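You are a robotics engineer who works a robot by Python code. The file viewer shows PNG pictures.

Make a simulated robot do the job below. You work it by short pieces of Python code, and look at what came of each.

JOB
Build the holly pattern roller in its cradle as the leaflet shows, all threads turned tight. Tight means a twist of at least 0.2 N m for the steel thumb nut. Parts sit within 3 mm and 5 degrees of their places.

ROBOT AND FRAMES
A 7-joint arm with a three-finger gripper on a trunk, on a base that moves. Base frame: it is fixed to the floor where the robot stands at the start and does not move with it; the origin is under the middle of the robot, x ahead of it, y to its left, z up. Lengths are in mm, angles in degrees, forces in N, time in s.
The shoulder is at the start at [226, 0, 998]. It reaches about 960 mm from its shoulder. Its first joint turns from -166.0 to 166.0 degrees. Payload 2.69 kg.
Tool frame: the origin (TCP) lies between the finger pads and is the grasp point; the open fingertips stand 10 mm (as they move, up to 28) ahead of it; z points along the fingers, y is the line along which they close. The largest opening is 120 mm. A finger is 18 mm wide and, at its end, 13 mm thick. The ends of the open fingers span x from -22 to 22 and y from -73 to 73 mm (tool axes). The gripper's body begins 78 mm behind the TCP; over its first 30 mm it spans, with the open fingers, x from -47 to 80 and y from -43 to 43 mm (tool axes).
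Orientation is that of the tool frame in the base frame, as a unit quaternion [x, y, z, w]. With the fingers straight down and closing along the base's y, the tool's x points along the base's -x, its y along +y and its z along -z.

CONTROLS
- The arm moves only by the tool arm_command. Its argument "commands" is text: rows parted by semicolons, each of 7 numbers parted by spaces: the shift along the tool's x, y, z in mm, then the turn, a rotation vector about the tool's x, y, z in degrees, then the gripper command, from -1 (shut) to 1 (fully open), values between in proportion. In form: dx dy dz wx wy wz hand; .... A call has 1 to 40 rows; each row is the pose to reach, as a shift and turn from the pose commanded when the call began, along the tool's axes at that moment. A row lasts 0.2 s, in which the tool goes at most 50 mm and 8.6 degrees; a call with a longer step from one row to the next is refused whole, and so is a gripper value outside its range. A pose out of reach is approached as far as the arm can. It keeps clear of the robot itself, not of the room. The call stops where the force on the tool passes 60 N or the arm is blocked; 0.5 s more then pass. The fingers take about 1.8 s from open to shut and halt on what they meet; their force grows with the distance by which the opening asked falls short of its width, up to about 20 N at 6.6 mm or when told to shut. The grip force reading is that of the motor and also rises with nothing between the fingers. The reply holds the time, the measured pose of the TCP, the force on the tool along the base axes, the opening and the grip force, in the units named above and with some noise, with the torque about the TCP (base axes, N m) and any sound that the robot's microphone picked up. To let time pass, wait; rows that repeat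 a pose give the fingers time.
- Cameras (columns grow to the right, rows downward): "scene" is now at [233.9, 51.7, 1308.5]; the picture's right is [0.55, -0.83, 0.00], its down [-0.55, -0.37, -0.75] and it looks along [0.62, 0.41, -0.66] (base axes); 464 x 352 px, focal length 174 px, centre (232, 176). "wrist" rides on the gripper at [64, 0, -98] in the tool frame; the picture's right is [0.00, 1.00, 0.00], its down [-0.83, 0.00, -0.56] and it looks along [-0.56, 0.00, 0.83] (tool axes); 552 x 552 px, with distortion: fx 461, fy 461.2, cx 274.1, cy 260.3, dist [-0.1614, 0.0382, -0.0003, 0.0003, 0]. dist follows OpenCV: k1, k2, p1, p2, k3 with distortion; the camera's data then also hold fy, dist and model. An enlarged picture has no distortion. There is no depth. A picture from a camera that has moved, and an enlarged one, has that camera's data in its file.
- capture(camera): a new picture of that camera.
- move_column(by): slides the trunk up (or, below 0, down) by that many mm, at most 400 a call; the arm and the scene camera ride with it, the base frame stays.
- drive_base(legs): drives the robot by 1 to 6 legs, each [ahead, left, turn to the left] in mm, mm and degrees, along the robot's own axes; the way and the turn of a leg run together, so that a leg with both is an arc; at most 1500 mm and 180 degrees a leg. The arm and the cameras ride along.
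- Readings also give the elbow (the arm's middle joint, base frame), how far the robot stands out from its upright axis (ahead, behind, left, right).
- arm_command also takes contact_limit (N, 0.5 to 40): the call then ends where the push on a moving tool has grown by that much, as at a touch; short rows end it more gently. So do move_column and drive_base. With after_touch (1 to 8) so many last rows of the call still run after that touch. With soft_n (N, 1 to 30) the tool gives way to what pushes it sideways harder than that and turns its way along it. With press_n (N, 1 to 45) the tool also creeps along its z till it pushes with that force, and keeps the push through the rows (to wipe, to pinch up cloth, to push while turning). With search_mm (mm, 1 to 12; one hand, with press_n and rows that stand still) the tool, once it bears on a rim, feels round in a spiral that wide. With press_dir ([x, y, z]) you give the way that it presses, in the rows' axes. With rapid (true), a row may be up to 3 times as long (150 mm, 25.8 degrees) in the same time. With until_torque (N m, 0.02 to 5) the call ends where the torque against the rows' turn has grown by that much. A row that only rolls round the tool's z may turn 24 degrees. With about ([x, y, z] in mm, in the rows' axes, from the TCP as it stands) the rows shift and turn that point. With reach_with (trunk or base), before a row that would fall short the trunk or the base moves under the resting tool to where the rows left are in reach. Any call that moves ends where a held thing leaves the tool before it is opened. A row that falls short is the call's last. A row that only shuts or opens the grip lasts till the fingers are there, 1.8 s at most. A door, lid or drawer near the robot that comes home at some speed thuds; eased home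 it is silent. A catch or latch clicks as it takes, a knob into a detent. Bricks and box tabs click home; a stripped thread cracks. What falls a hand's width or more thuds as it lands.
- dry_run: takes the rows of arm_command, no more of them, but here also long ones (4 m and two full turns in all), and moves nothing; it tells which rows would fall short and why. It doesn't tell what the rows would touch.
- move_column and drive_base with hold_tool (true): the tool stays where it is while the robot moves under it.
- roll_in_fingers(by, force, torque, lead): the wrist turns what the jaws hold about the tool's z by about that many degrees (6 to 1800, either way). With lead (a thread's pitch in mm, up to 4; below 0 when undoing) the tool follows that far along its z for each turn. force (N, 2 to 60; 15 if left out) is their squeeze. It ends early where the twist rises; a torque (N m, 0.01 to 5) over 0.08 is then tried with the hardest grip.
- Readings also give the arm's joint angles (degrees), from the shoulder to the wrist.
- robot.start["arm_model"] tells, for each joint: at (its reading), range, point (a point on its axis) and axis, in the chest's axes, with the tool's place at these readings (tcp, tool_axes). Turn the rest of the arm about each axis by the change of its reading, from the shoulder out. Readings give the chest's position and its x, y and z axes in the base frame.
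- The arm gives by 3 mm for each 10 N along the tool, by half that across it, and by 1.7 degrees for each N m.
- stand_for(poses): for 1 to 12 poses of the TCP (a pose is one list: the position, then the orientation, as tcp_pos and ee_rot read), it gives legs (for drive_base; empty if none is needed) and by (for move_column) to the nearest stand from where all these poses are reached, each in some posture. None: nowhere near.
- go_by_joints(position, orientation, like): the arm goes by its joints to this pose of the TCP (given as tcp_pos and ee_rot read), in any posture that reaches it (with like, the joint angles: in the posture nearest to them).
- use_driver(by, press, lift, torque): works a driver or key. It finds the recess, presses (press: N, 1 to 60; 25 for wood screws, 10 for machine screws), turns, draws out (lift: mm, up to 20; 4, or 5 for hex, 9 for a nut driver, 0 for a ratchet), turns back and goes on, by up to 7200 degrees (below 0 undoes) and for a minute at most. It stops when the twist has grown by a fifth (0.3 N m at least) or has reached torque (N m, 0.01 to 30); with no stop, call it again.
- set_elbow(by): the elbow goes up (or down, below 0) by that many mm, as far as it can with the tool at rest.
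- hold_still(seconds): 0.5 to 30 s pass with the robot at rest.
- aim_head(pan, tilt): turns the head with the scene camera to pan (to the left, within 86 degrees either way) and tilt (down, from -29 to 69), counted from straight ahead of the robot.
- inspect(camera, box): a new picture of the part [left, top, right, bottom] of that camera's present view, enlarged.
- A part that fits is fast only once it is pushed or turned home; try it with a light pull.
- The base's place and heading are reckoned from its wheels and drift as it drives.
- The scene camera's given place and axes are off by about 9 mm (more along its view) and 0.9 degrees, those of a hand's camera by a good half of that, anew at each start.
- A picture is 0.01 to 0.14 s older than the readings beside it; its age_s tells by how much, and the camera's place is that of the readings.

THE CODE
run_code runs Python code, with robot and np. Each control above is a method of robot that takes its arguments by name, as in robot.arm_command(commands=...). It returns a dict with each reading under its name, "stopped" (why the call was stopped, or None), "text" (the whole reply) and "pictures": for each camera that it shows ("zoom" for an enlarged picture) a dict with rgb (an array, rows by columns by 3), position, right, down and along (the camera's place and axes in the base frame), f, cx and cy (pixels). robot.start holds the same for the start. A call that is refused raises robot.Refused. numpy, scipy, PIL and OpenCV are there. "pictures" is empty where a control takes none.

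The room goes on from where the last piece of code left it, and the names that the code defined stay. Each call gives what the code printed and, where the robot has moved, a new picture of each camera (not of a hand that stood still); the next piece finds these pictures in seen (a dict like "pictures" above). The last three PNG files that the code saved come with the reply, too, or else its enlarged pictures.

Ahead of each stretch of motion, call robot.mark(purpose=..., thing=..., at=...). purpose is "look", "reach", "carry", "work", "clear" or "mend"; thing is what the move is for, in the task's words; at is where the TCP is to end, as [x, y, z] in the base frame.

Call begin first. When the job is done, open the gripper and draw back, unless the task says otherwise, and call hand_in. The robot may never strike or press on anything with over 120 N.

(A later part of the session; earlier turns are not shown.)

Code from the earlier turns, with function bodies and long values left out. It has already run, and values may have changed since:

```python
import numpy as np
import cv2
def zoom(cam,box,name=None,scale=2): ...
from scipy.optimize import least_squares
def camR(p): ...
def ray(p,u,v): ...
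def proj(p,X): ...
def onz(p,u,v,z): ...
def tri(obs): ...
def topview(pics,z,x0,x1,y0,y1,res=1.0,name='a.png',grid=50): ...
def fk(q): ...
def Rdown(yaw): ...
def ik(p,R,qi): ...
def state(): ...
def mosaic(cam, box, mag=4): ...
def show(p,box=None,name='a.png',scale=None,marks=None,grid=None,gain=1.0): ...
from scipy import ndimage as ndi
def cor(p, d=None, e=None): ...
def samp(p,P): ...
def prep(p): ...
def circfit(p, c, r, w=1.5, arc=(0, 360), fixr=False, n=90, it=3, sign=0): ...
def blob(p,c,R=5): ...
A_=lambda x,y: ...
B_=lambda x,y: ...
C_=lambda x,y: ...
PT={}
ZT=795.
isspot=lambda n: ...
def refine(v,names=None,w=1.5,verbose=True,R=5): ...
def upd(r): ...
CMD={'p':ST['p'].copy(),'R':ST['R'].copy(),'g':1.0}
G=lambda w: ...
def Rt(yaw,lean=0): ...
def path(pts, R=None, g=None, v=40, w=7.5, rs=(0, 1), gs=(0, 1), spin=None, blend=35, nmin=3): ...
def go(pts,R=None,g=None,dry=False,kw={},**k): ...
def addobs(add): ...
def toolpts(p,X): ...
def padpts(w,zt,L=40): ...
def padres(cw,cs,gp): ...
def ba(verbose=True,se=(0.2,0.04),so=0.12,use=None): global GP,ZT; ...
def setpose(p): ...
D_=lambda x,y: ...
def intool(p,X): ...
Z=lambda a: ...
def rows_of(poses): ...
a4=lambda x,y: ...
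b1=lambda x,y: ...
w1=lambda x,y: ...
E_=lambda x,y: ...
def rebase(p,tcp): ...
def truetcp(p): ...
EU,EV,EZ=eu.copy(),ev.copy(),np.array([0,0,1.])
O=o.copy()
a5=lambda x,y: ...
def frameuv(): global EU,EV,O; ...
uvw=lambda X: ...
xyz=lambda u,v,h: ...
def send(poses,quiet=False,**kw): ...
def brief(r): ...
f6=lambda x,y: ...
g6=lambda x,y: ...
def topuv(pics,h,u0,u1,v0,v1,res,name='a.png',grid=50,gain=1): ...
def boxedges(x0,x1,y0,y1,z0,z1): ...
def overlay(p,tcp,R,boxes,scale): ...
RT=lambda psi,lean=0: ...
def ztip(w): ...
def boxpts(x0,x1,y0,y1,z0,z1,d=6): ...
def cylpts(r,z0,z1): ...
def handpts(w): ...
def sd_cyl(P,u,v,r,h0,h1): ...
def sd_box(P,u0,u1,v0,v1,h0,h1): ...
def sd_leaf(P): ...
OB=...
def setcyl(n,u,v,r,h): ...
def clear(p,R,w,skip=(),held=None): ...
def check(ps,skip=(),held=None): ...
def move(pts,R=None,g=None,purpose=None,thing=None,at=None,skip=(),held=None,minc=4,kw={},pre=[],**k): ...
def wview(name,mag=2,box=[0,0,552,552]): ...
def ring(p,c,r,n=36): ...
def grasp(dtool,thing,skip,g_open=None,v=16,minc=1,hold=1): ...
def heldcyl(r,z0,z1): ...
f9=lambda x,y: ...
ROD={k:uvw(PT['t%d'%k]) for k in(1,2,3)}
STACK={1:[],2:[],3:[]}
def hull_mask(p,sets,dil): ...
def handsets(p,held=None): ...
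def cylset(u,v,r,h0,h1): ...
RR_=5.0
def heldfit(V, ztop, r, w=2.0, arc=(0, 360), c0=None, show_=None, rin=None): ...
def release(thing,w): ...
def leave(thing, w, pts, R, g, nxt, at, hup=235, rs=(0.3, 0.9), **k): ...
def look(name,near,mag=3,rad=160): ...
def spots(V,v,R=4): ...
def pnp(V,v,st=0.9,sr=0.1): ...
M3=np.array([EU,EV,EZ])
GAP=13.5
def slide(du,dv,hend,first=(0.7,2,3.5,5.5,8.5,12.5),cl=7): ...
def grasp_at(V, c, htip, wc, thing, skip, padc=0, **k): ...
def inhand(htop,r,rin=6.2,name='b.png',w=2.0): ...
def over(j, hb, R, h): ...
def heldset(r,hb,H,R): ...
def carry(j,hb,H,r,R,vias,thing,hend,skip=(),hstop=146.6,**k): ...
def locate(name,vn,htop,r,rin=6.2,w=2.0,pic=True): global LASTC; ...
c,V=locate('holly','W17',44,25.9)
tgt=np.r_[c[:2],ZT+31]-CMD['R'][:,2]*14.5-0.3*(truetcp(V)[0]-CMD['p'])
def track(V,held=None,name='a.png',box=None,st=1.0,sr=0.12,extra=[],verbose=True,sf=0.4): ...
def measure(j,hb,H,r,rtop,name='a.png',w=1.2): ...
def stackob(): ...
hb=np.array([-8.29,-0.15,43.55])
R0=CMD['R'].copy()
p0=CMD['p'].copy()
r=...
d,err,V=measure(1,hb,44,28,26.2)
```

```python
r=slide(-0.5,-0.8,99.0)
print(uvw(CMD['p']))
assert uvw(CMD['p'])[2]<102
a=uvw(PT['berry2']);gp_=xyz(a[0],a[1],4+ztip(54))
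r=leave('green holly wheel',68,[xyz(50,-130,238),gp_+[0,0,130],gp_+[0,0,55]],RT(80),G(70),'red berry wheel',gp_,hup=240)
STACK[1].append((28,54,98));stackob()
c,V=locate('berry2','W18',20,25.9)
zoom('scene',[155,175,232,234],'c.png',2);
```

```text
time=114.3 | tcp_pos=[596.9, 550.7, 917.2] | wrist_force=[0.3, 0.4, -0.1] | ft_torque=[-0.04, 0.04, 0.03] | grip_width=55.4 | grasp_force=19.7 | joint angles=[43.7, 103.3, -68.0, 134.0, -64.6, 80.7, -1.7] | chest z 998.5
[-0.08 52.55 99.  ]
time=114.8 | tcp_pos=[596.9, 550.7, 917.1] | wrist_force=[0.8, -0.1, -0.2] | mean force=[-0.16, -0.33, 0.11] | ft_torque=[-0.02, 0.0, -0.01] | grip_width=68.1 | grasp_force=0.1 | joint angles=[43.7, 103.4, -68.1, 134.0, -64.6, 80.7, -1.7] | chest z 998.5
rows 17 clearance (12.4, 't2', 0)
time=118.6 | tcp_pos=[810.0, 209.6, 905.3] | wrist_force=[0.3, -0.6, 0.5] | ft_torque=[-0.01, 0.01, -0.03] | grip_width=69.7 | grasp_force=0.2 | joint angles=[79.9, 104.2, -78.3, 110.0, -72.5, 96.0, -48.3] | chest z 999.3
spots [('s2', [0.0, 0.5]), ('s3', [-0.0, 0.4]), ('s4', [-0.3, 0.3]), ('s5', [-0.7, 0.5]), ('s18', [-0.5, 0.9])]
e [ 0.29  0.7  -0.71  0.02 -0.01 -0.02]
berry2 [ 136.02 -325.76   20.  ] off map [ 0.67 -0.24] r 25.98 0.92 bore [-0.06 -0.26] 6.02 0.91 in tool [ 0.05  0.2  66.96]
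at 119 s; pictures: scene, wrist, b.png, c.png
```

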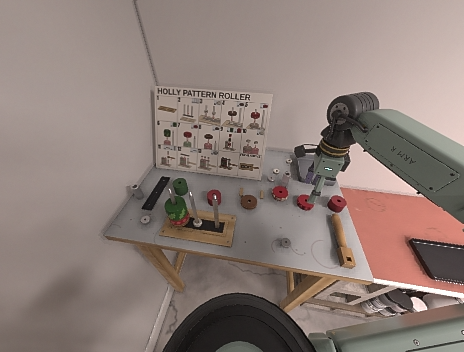

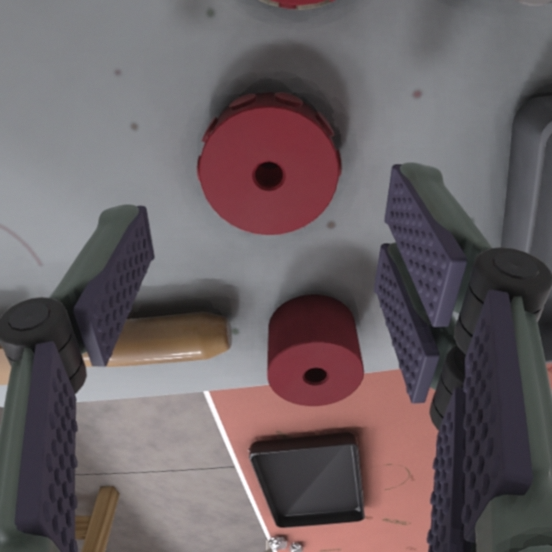

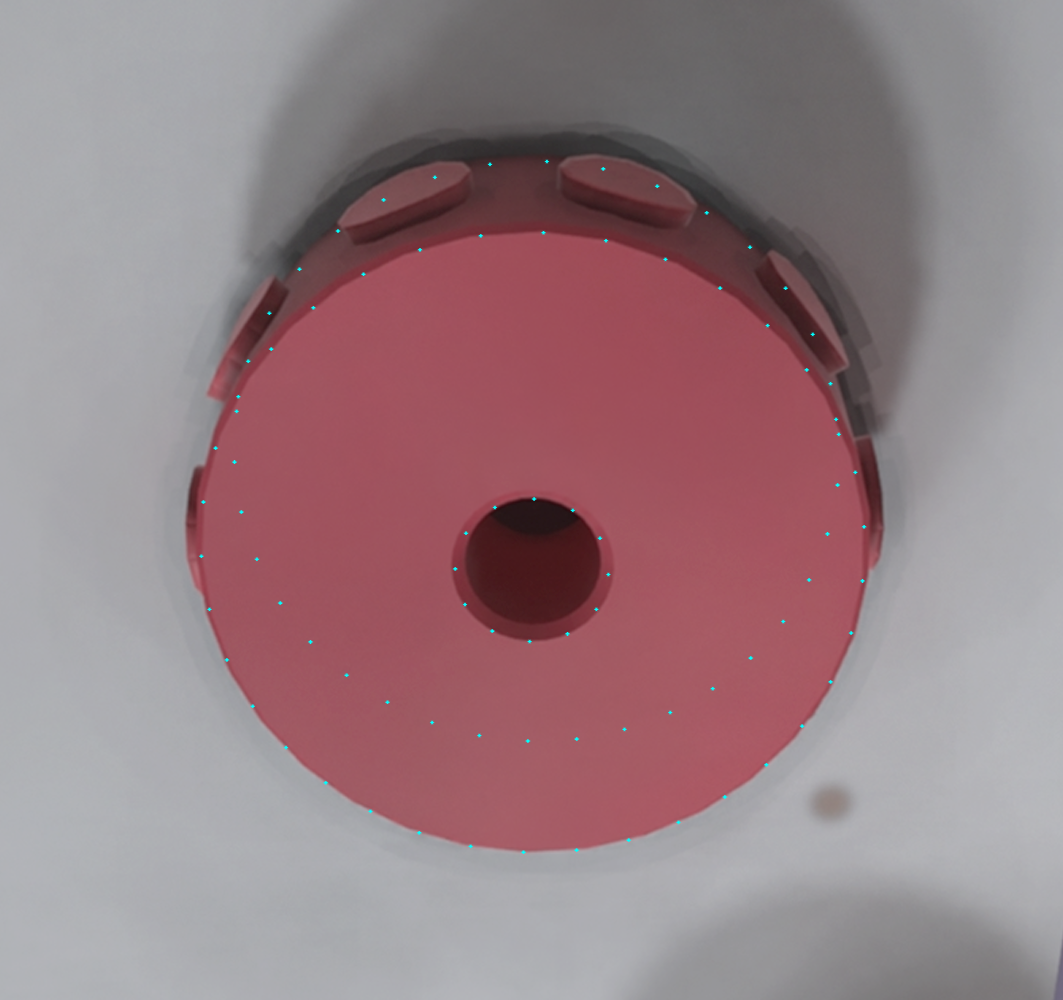

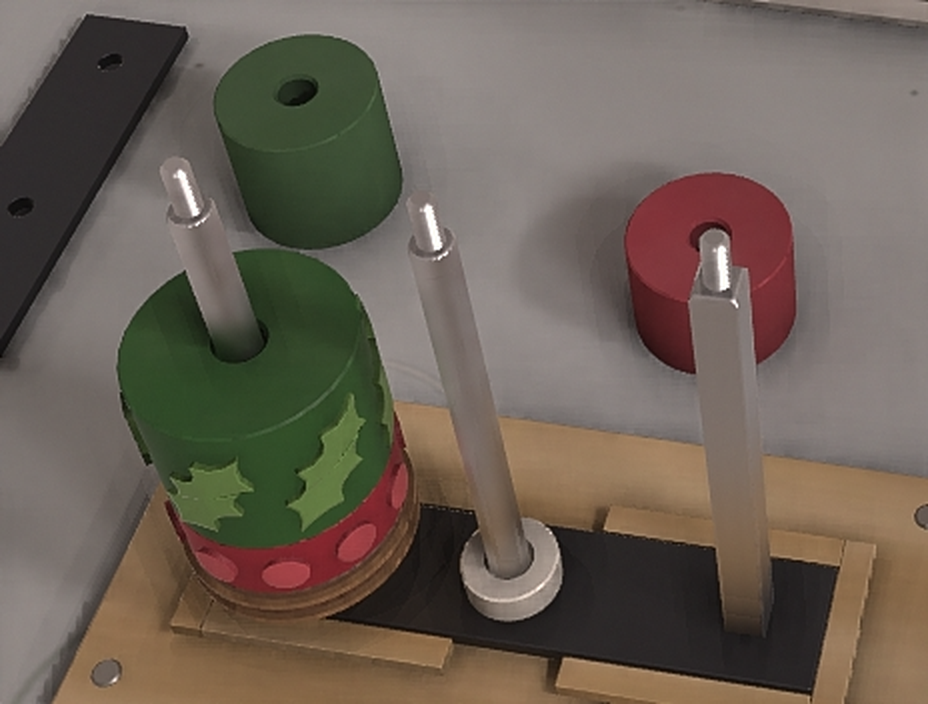

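```python
for j in ROD:ROD[j]=ROD[j]+[0.15,-0.45,0]
r=grasp_at(V,c,4,54,'red berry wheel',['berry2'])
h1,h2,V=inhand(20,25.85)
assert 52<r['grip_width']<57 and np.abs(h1[:2]).max()<2.5
OB.pop('berry2');hb=(h1+h2)/2+[0,0,20]
r=carry(1,hb,20,28,RT(90),[CMD['p']+[0,0,120],xyz(50,-140,226)],'red berry wheel',98)
assert not r['stopped']
d,err,V=measure(1,hb,20,28,25.9)
if np.abs(d).max()<1.8:
    dd=d+0.4*err[:2];r=slide(dd[0],dd[1],98.8+hb[2]);print(uvw(CMD['p']),hb)
```

```text
arm err [ 0.66 -0.44  0.77] move [  0.38  -0.22 -55.27]
clearance (41.2, 'dirty', 3)
time=121.1 | tcp_pos=[808.3, 210.2, 850.5] | wrist_force=[0.2, 0.3, -0.6] | mean force=[0.23, -0.04, -0.05] | ft_torque=[0.04, 0.03, 0.02] | grip_width=55.4 | grasp_force=19.6 | joint angles=[80.0, 100.5, -83.7, 112.9, -77.9, 91.8, -47.2] | chest z 999.3
spots [('s2', [0.0, -0.9]), ('s5', [-0.6, -1.0])]
e [ 0.33 -0.61 -1.19 -0.02 -0.01 -0.  ]
tcp [ 136.15 -324.3    31.45] held tool [-1.33 -0.1  11.45] r 25.87 1.0 by size [-1.27 -0.1  11.35] bore [-1.55 -0.17 11.45] 6.16 0.91
rows 17 clearance (20.3, 't2', 16)
time=125.0 | tcp_pos=[597.0, 555.6, 1017.1] | wrist_force=[-0.1, -0.6, -0.8] | ft_torque=[0.01, 0.01, -0.01] | grip_width=55.4 | grasp_force=19.6 | joint angles=[32.2, 115.7, -61.2, 118.6, -53.2, 100.1, 5.8] | chest z 997.9
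time=126.2 | tcp_pos=[596.8, 555.7, 997.4] | wrist_force=[-0.6, 0.2, -1.3] | ft_torque=[0.0, 0.02, -0.03] | grip_width=55.4 | grasp_force=19.6 | joint angles=[32.4, 114.5, -63.1, 120.9, -54.9, 98.3, 6.3] | chest z 997.9
e [ 0.15 -0.25 -0.48  0.04 -0.02 -0.05] frame [ 0.13 -0.11  0.03] n 206 inl 0.95 
tcp err [0.33 0.31 0.16] bottom [  0.4   56.32 146.76] top seen - model [0.05 0.08 0.  ] r 25.9 0.97 rod - part [-0.14 -0.37]
time=129.4 | tcp_pos=[596.4, 555.2, 950.1] | wrist_force=[-0.4, -1.2, -0.4] | ft_torque=[-0.04, 0.0, 0.02] | grip_width=55.4 | grasp_force=19.7 | joint angles=[32.5, 111.8, -68.2, 125.7, -59.6, 93.9, 7.7] | chest z 997.9
[  0.23  57.2  130.2 ] [-1.3 -0.1 31.4]
at 129 s; pictures: scene, wrist, b.png, a.png
```

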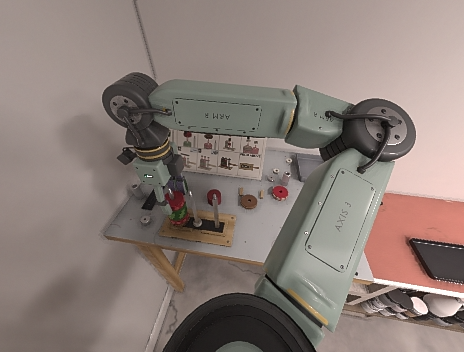

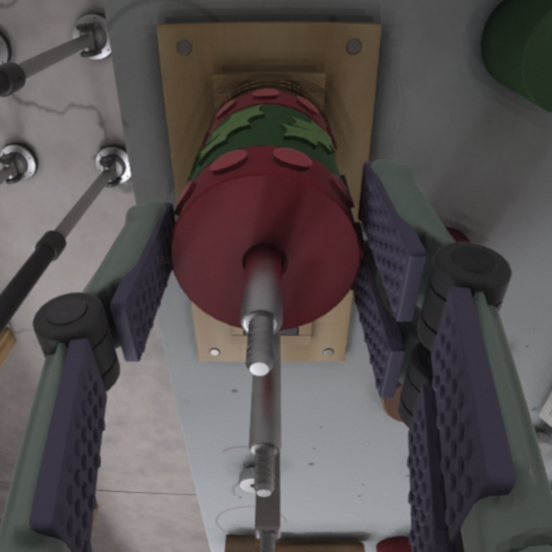

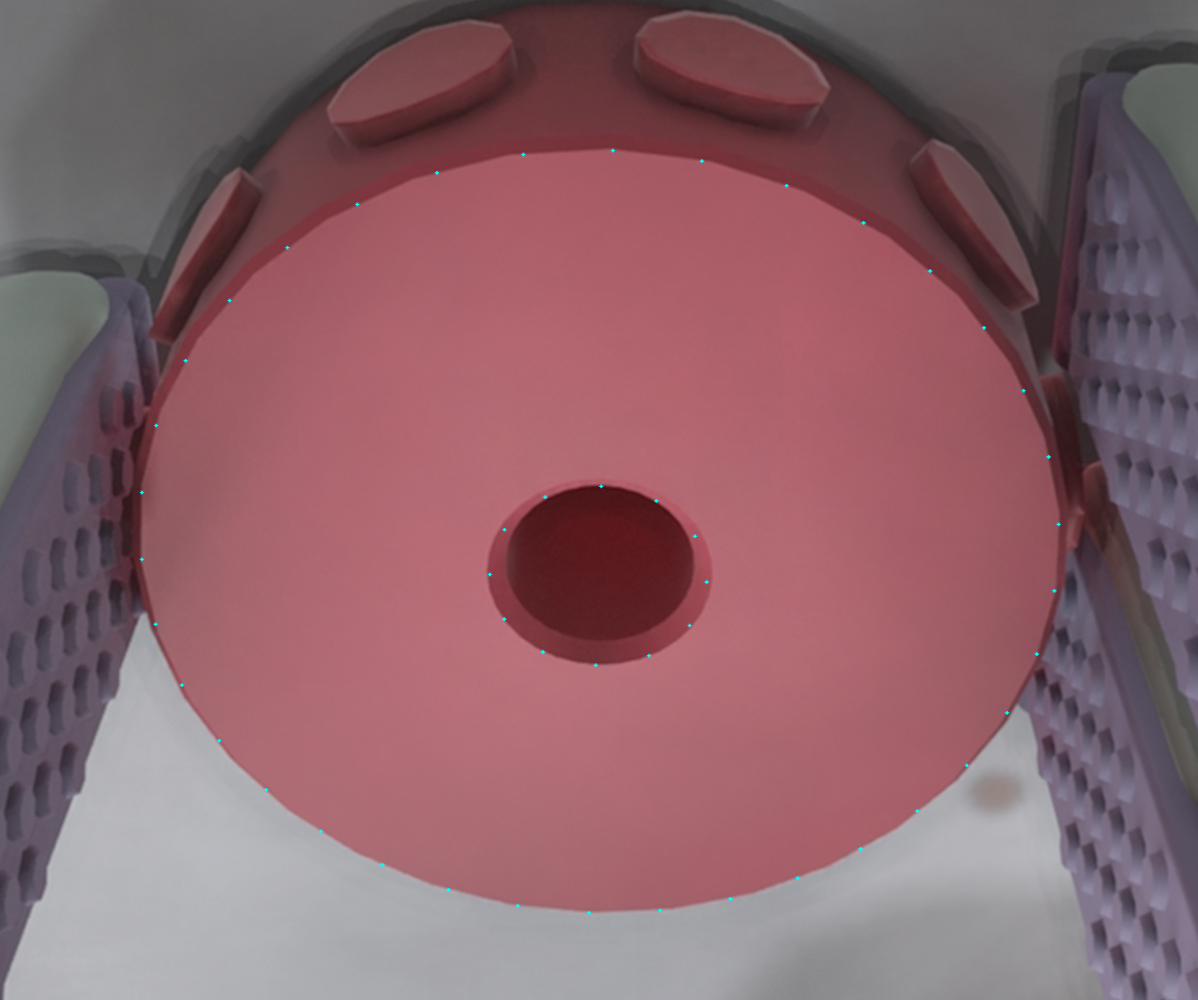

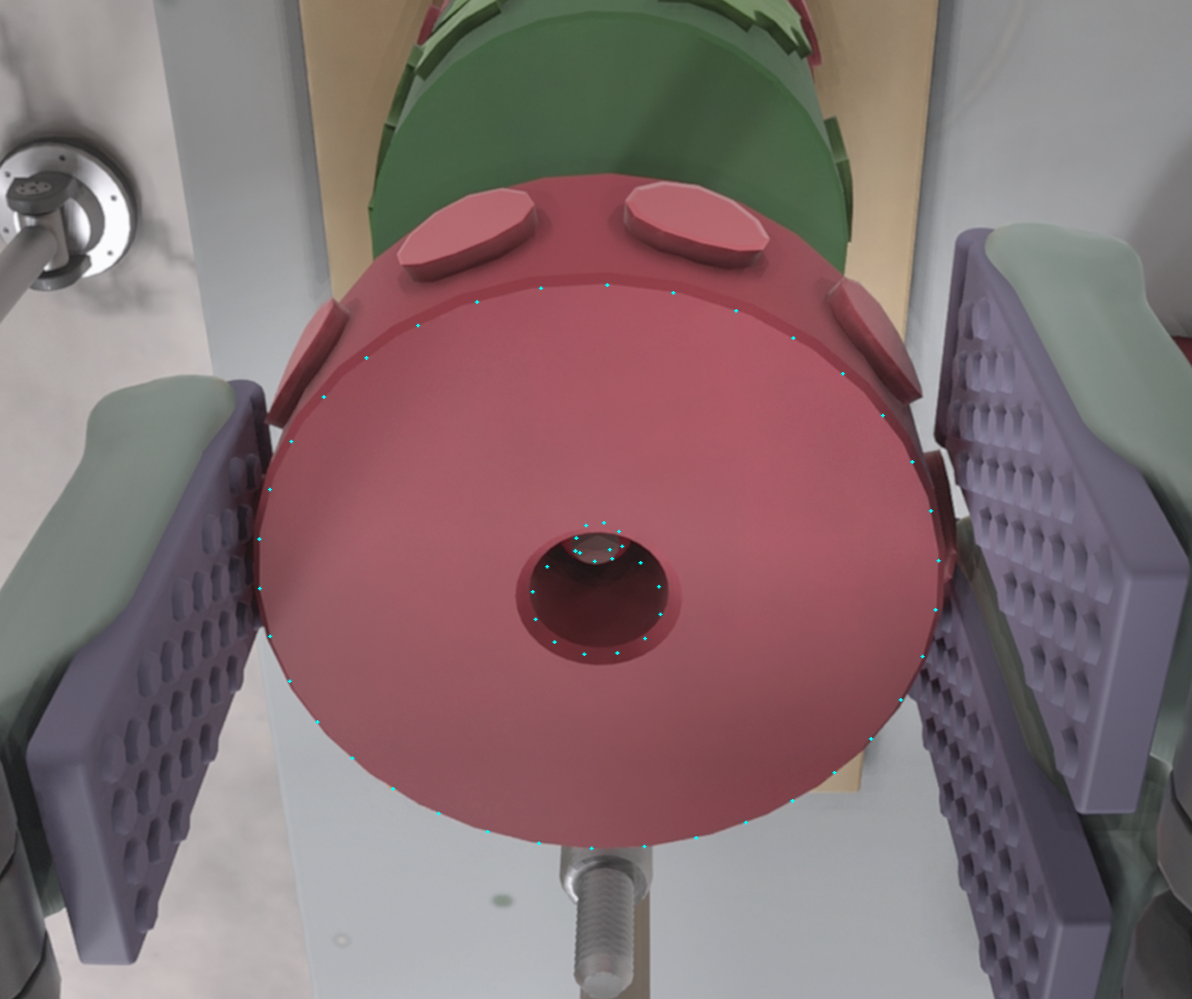

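```python
a=uvw(PT['brownL']);gp_=xyz(a[0],a[1],3+ztip(54))
print([(ps_,clear(gp_,RT(ps_),66,['brownL'])) for ps_ in(75,80,85,90)])
r=leave('red berry wheel',68,[xyz(75,-110,225),gp_+[0,0,130],gp_+[0,0,55]],RT(84),G(68),'brown line disc',gp_,hup=228)
STACK[1].append((28,98,118));stackob()
c,V=locate('brownL','W19',14,25.9)
topuv([cor(V)],8,70,200,-220,-70,0.2,'a.png',10);
```

```text
[(75, (2.7, 'blk2')), (80, (6.3, 'blk2')), (85, (8.0, 'blk1')), (90, (5.0, 'blk1'))]
time=129.9 | tcp_pos=[596.4, 555.4, 950.1] | wrist_force=[0.1, 0.0, -0.3] | mean force=[0.02, -0.4, 0.05] | ft_torque=[0.0, 0.0, 0.03] | grip_width=68.5 | grasp_force=0.0 | joint angles=[32.5, 111.8, -68.2, 125.7, -59.6, 93.9, 7.7] | chest z 997.9
rows 12 clearance (12.0, 'st1_3', 0)
time=132.7 | tcp_pos=[742.6, 384.4, 904.2] | wrist_force=[0.8, -0.2, -0.4] | ft_torque=[-0.01, 0.01, 0.01] | grip_width=68.5 | grasp_force=0.1 | joint angles=[62.0, 103.8, -74.3, 122.2, -69.7, 95.7, -21.8] | chest z 997.9
spots [('s2', [-0.8, 0.9]), ('s3', [-0.8, 0.8]), ('s4', [-0.9, 0.6]), ('s6', [-1.1, 0.2]), ('s10', [-0.6, -0.0])]
e [ 0.43  0.29 -0.44  0.03 -0.05  0.03]
brownL [ 107.86 -139.87   14.  ] off map [0.52 0.25] r 26.03 0.93 bore [-0.02 -0.22] 6.03 0.89 in tool [ 0.7   0.31 71.47]
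at 133 s; pictures: scene, wrist, b.png, a.png
```

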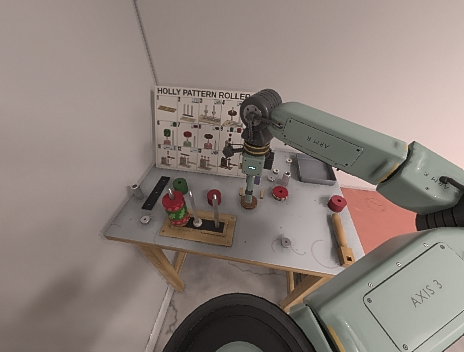

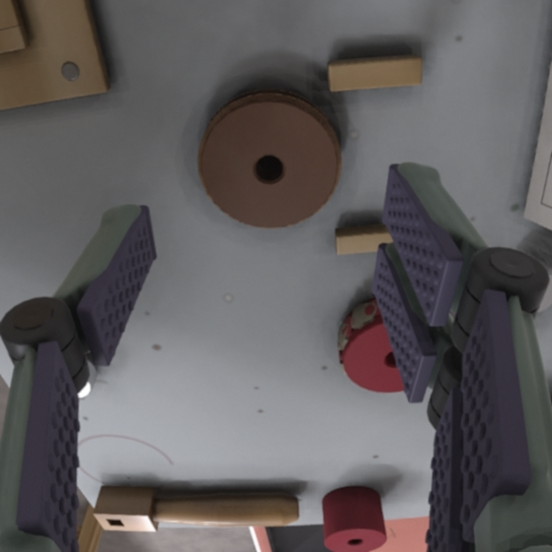

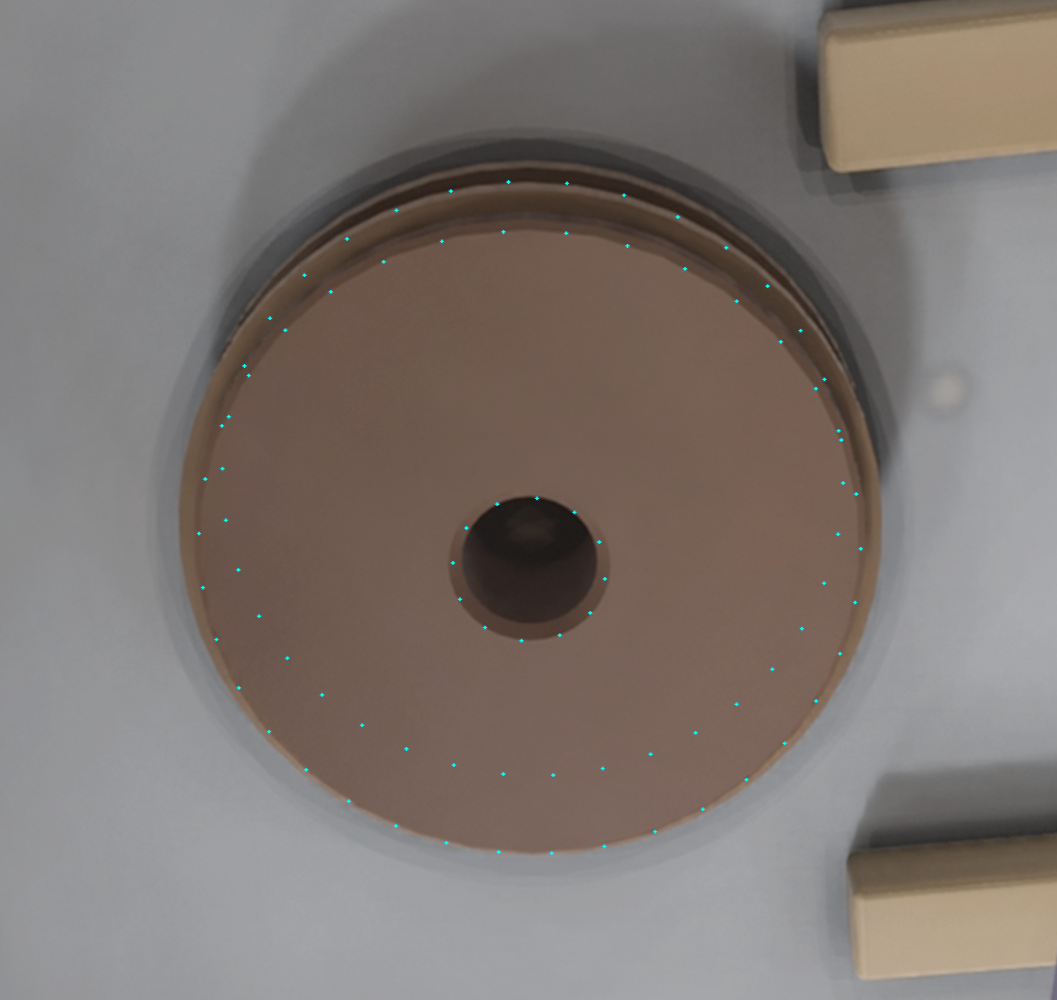

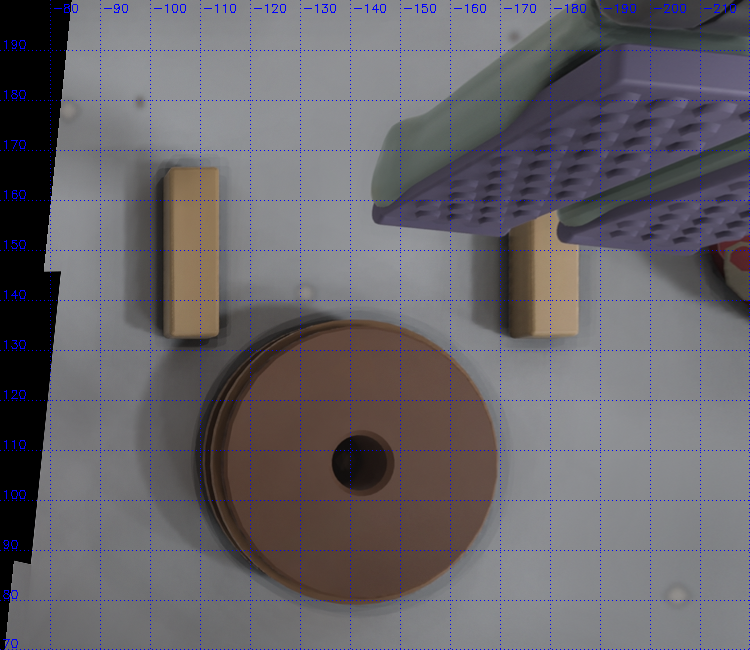

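```python
r=grasp_at(V,c,3,54,'brown line disc',['brownL'])
h1,h2,V=inhand(14,25.9)
assert 52<r['grip_width']<57 and np.abs(h1[:2]).max()<2.5
OB.pop('brownL');hb=(h1+h2)/2+[0,0,14]
r=carry(1,hb,14,28,RT(90),[CMD['p']+[0,0,150],xyz(65,-80,228)],'brown line disc',118,skip=['blk1','blk2'])
assert not r['stopped']
d,err,V=measure(1,hb,14,28,25.9)
if np.abs(d).max()<1.8:
    dd=d+0.4*err[:2];r=slide(dd[0],dd[1],118.8+hb[2]);print(uvw(CMD['p']),hb)
for n in('redL','redR','green'):
    a=uvw(PT[n]);print(n,[(ps_,clear(xyz(a[0],a[1],14+28),RT(ps_),60,[n])) for ps_ in(60,75,90,105,120,135,150)])
```

```text
arm err [ 0.57 -0.37  0.29] move [  0.36   0.27 -55.1 ]
clearance (8.4, 'blk1', 4)
time=134.9 | tcp_pos=[743.9, 384.7, 848.9] | wrist_force=[0.2, 0.3, 0.3] | mean force=[-0.2, -0.13, -0.03] | ft_torque=[0.03, 0.0, -0.01] | grip_width=55.1 | grasp_force=19.9 | joint angles=[62.3, 100.2, -80.9, 125.4, -76.5, 91.3, -20.8] | chest z 997.9
spots []
tcp [ 107.99 -140.09   29.76] held tool [-0.04  0.07 15.76] r 25.83 0.94 by size [-0.24  0.06 16.07] bore [-0.31  0.01 15.76] 6.13 0.9
rows 12 clearance (20.3, 't2', 11)
time=137.7 | tcp_pos=[597.6, 555.4, 1014.7] | wrist_force=[-0.2, 0.4, -0.6] | ft_torque=[0.0, 0.02, 0.0] | grip_width=55.1 | grasp_force=19.9 | joint angles=[32.1, 115.1, -61.4, 118.9, -53.8, 100.1, 5.9] | chest z 998.1
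time=139.0 | tcp_pos=[596.6, 554.2, 995.5] | wrist_force=[0.3, 0.2, 0.2] | ft_torque=[0.04, 0.01, 0.0] | grip_width=55.1 | grasp_force=19.7 | joint angles=[32.5, 113.9, -63.0, 121.2, -55.4, 98.4, 6.5] | chest z 998.1
e [ 0.57 -0.48 -0.3   0.09 -0.02 -0.05] frame [ 0.01 -0.22  0.05] n 218 inl 0.96 
tcp err [ 0.65  0.25 -0.18] bottom [  0.8   56.35 146.42] top seen - model [-0.01 -0.02  0.  ] r 25.92 0.93 rod - part [-0.59 -0.41]
time=141.2 | tcp_pos=[596.8, 553.2, 968.4] | wrist_force=[-1.0, -0.3, -0.4] | ft_torque=[0.0, -0.02, -0.02] | grip_width=55.1 | grasp_force=19.7 | joint angles=[32.8, 112.3, -65.7, 124.1, -57.9, 95.9, 7.3] | chest z 998.1
[ -0.26  55.97 148.72] [-0.14  0.06 29.92]
redL [(60, (7.1, 'cradle')), (75, (5.5, 'cradle')), (90, (6.1, 'cradle')), (105, (5.5, 'cradle')), (120, (7.1, 'cradle')), (135, (11.4, 'cradle')), (150, (13.4, 't2'))]
redR [(60, (-12.6, 'handle')), (75, (-12.6, 'handle')), (90, (-12.6, 'handle')), (105, (-4.7, 'handle')), (120, (2.5, 'handle')), (135, (10.2, 'handle')), (150, (17.4, 'handle'))]
green [(60, (31.3, 'cradle')), (75, (27.5, 'cradle')), (90, (28.3, 'cradle')), (105, (27.5, 'cradle')), (120, (27.1, 'plate')), (135, (22.2, 'plate')), (150, (20.1, 'plate'))]
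at 141 s; pictures: scene, wrist, b.png, a.png
```

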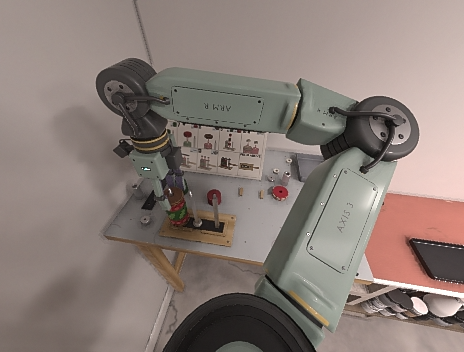

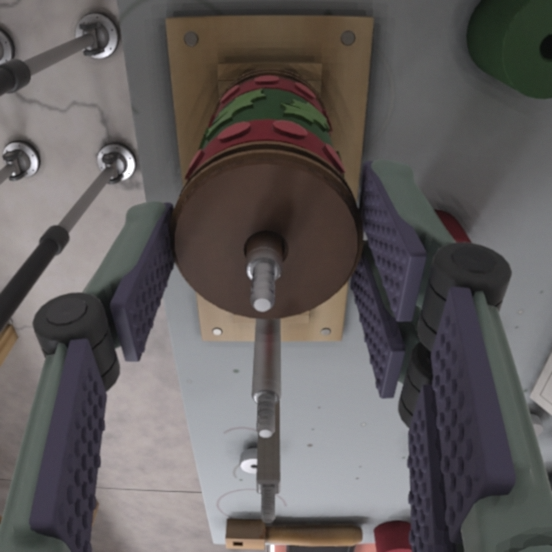

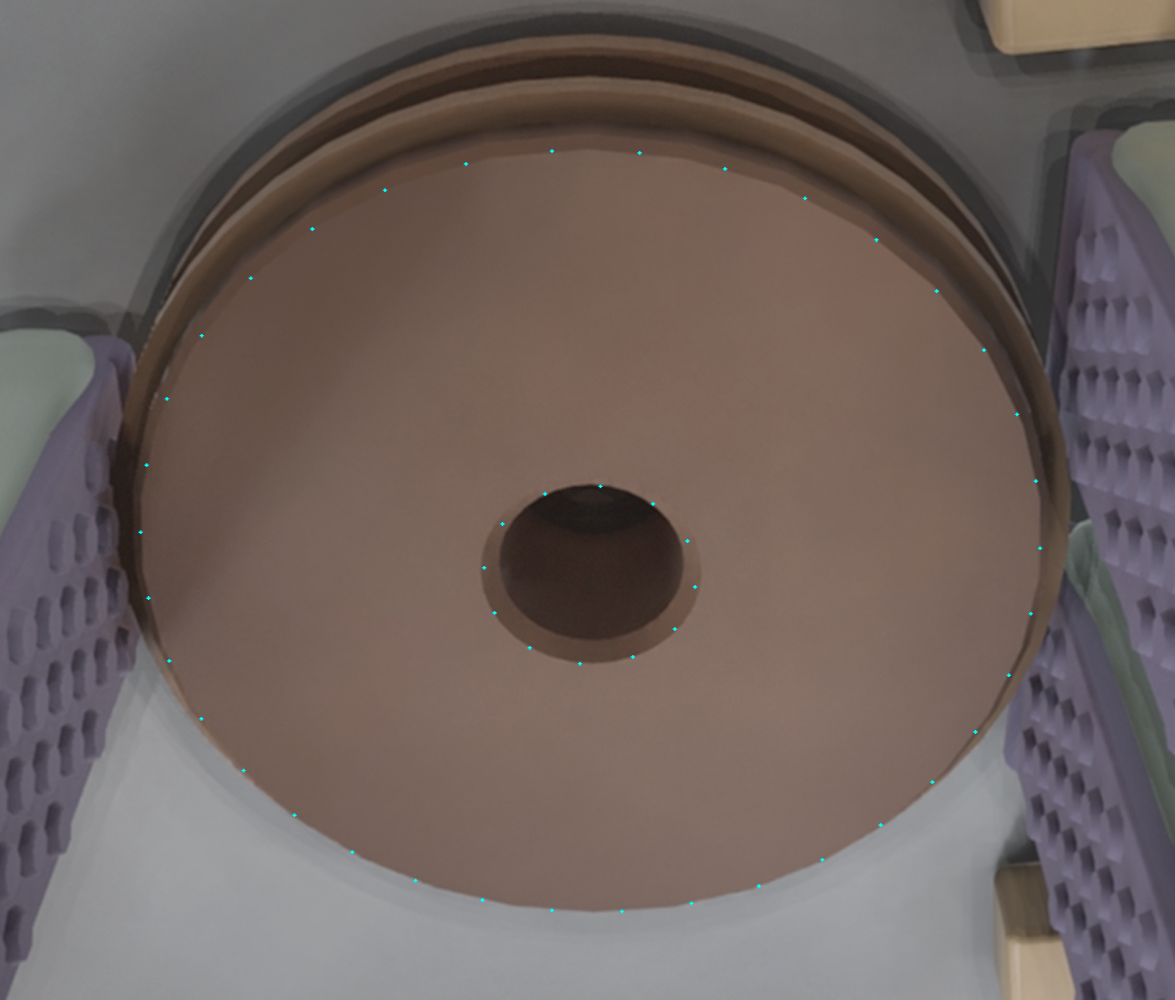

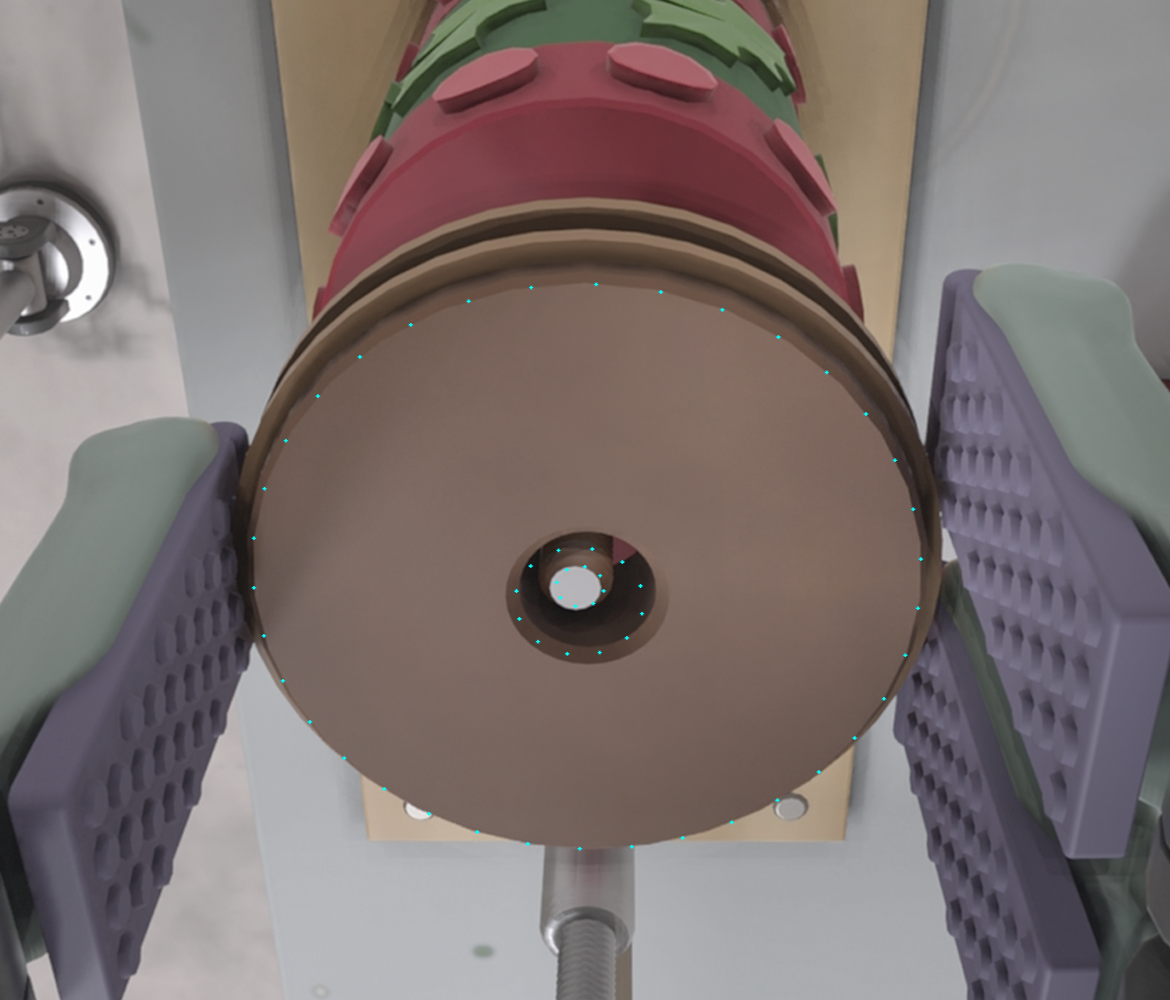

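```python
a=uvw(PT['redL']);gp_=xyz(a[0],a[1],15+ztip(46))
r=leave('brown line disc',68,[gp_+[0,0,185],gp_+[0,0,55]],RT(90),G(60),'red ink roller',gp_,hup=228)
STACK[1].append((28,118,132));stackob()
c,V=locate('redL','W20',34,22.5)
```

```text
time=141.7 | tcp_pos=[596.9, 553.2, 968.3] | wrist_force=[0.5, -0.8, 0.7] | mean force=[0.1, 0.09, 0.1] | ft_torque=[-0.02, 0.0, -0.03] | grip_width=68.4 | grasp_force=0.1 | joint angles=[32.8, 112.3, -65.7, 124.1, -57.9, 95.9, 7.3] | chest z 998.1
rows 9 clearance (11.7, 'st1_4', 0)
time=144.1 | tcp_pos=[710.4, 495.7, 917.6] | wrist_force=[0.1, 0.0, 0.7] | ft_torque=[-0.01, 0.0, -0.01] | grip_width=59.9 | grasp_force=0.1 | joint angles=[43.1, 102.8, -72.5, 119.3, -69.8, 98.7, -11.1] | chest z 997.1
spots [('s1', [-0.6, 0.3])]
e [ 0.39  0.22  0.02  0.01 -0.02  0.01]
redL [ 97.37 -24.41  34.  ] off map [-0.28 -0.2 ] r 22.76 0.99 bore [ 0.03 -0.74] 6.03 0.86 in tool [ 0.6  -0.91 63.86]
at 144 s; pictures: scene, wrist, b.png
```

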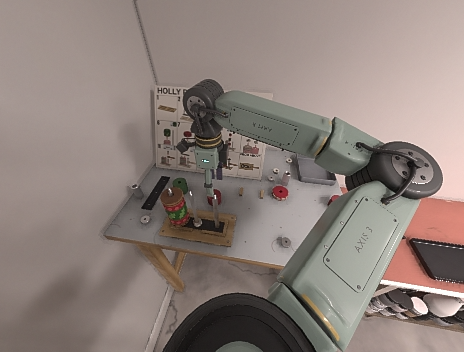

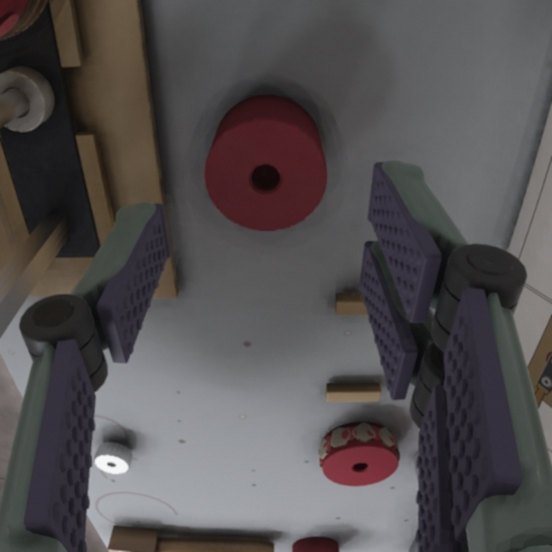

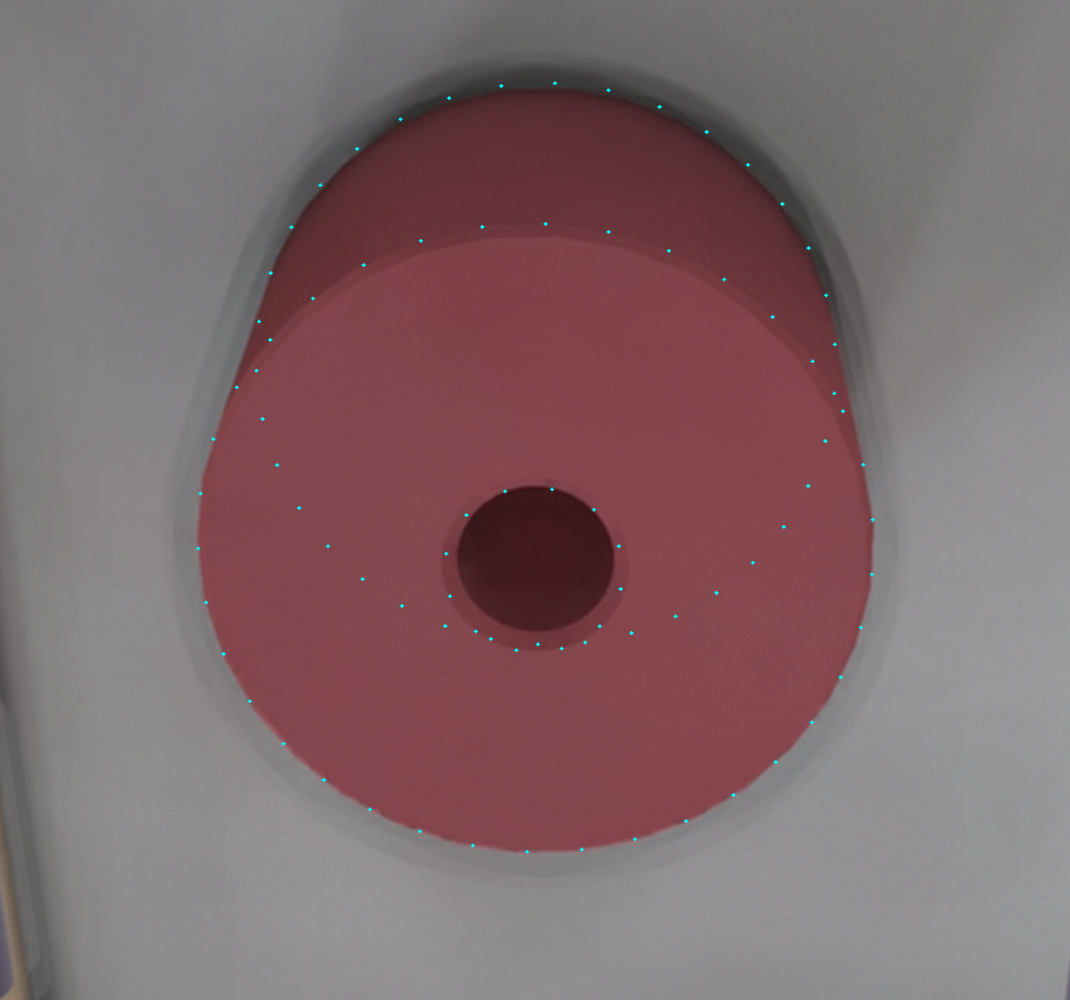

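```python
c=c-0.45*EV
r=grasp_at(V,c,15,46,'red ink roller',['redL'])
h1,h2,V=inhand(34,22.4,w=1.5)
assert 42<r['grip_width']<48 and np.abs(h1[:2]).max()<2.5
```

```text
arm err [ 0.91 -0.53  0.11] move [ -0.64  -0.4  -55.04]
clearance (6.2, 'cradle', 4)
time=146.6 | tcp_pos=[708.7, 495.5, 860.5] | wrist_force=[-0.4, -0.8, -0.5] | mean force=[0.12, 0.04, -0.1] | ft_torque=[0.01, -0.01, 0.0] | grip_width=44.9 | grasp_force=19.9 | joint angles=[43.9, 99.2, -78.8, 123.2, -76.3, 94.3, -10.1] | chest z 997.1
spots []
tcp [ 97.2  -24.83  42.08] held tool [0.88 0.41 8.08] r 22.5 0.94 by size [1.2  0.42 7.61] bore [0.65 0.24 8.08] 6.16 0.89
at 147 s; pictures: scene, wrist, b.png
```

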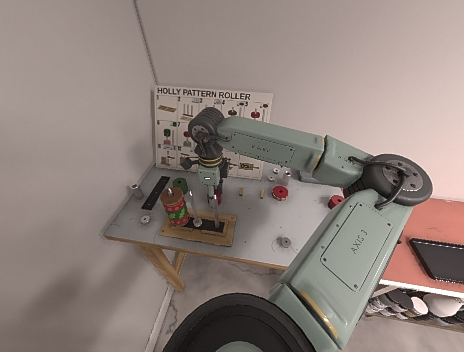

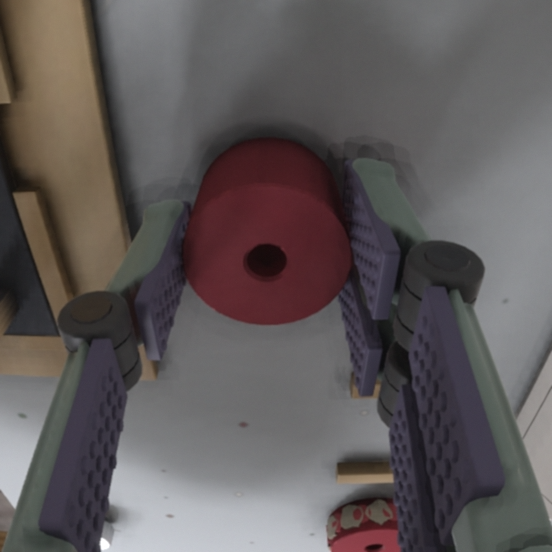

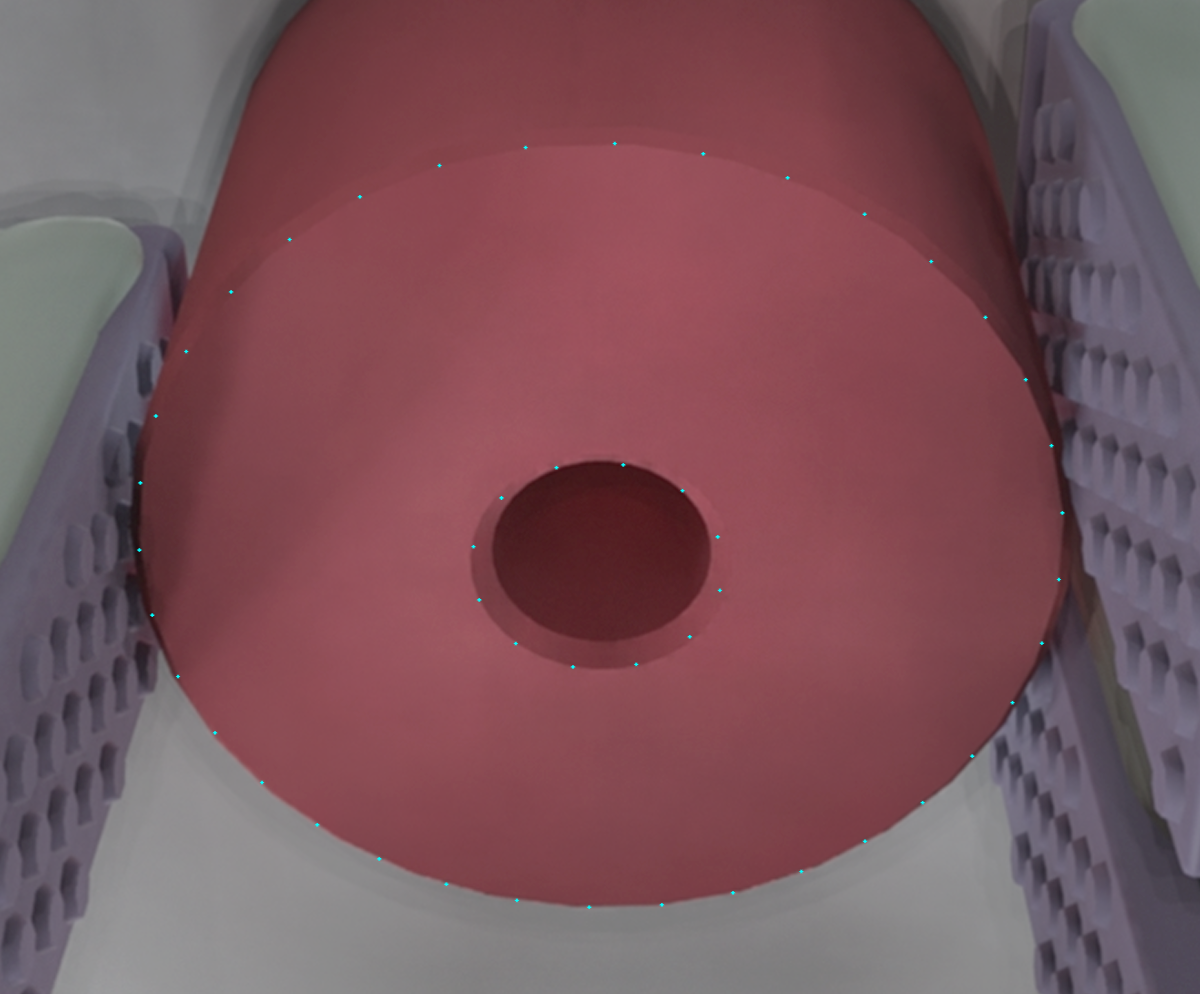

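```python
for j in ROD:ROD[j]=ROD[j]+[0.0,-0.12,0]
OB.pop('redL');hb=h1+[0,0,34]
r=carry(2,hb,34,23,RT(90),[CMD['p']+[0,0,196]],'red ink roller',44,skip=['cradle'])
assert not r['stopped']
d,err,V=measure(2,hb,34,23,22.5)
if np.abs(d).max()<1.8:
    dd=d+0.4*err[:2];r=slide(dd[0],dd[1],86);print(uvw(CMD['p']),hb)
```

```text
rows 9 clearance (25.8, 't1', 8)
time=148.8 | tcp_pos=[608.1, 501.5, 1027.0] | wrist_force=[0.5, 0.8, -0.3] | ft_torque=[-0.02, 0.01, 0.02] | grip_width=44.9 | grasp_force=19.3 | joint angles=[42.5, 114.4, -56.0, 122.0, -50.4, 102.2, 0.6] | chest z 997.1
time=150.1 | tcp_pos=[608.3, 501.0, 1007.3] | wrist_force=[0.5, 0.4, -0.8] | ft_torque=[-0.03, 0.01, -0.01] | grip_width=44.9 | grasp_force=19.6 | joint angles=[42.7, 113.2, -57.9, 124.2, -52.2, 100.5, 1.0] | chest z 997.1
e [ 0.89  0.32 -0.96  0.03  0.04 -0.01] frame [ 0.   -0.04 -0.11] n 156 inl 0.98 
tcp err [ 1.14 -0.36  0.63] bottom [  0.89   3.66 147.23] top seen - model [0.12 0.04 0.  ] r 22.46 0.96 rod - part [-1.14  0.31]
time=155.6 | tcp_pos=[607.8, 502.7, 905.0] | wrist_force=[0.1, 0.2, 0.5] | ft_torque=[-0.04, -0.03, 0.0] | grip_width=44.9 | grasp_force=19.9 | joint angles=[42.9, 107.5, -70.1, 134.4, -63.7, 91.2, 3.9] | chest z 997.1
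[-1.21  3.33 86.  ] [ 0.88  0.41 42.08]
at 156 s; pictures: scene, wrist, a.png
```

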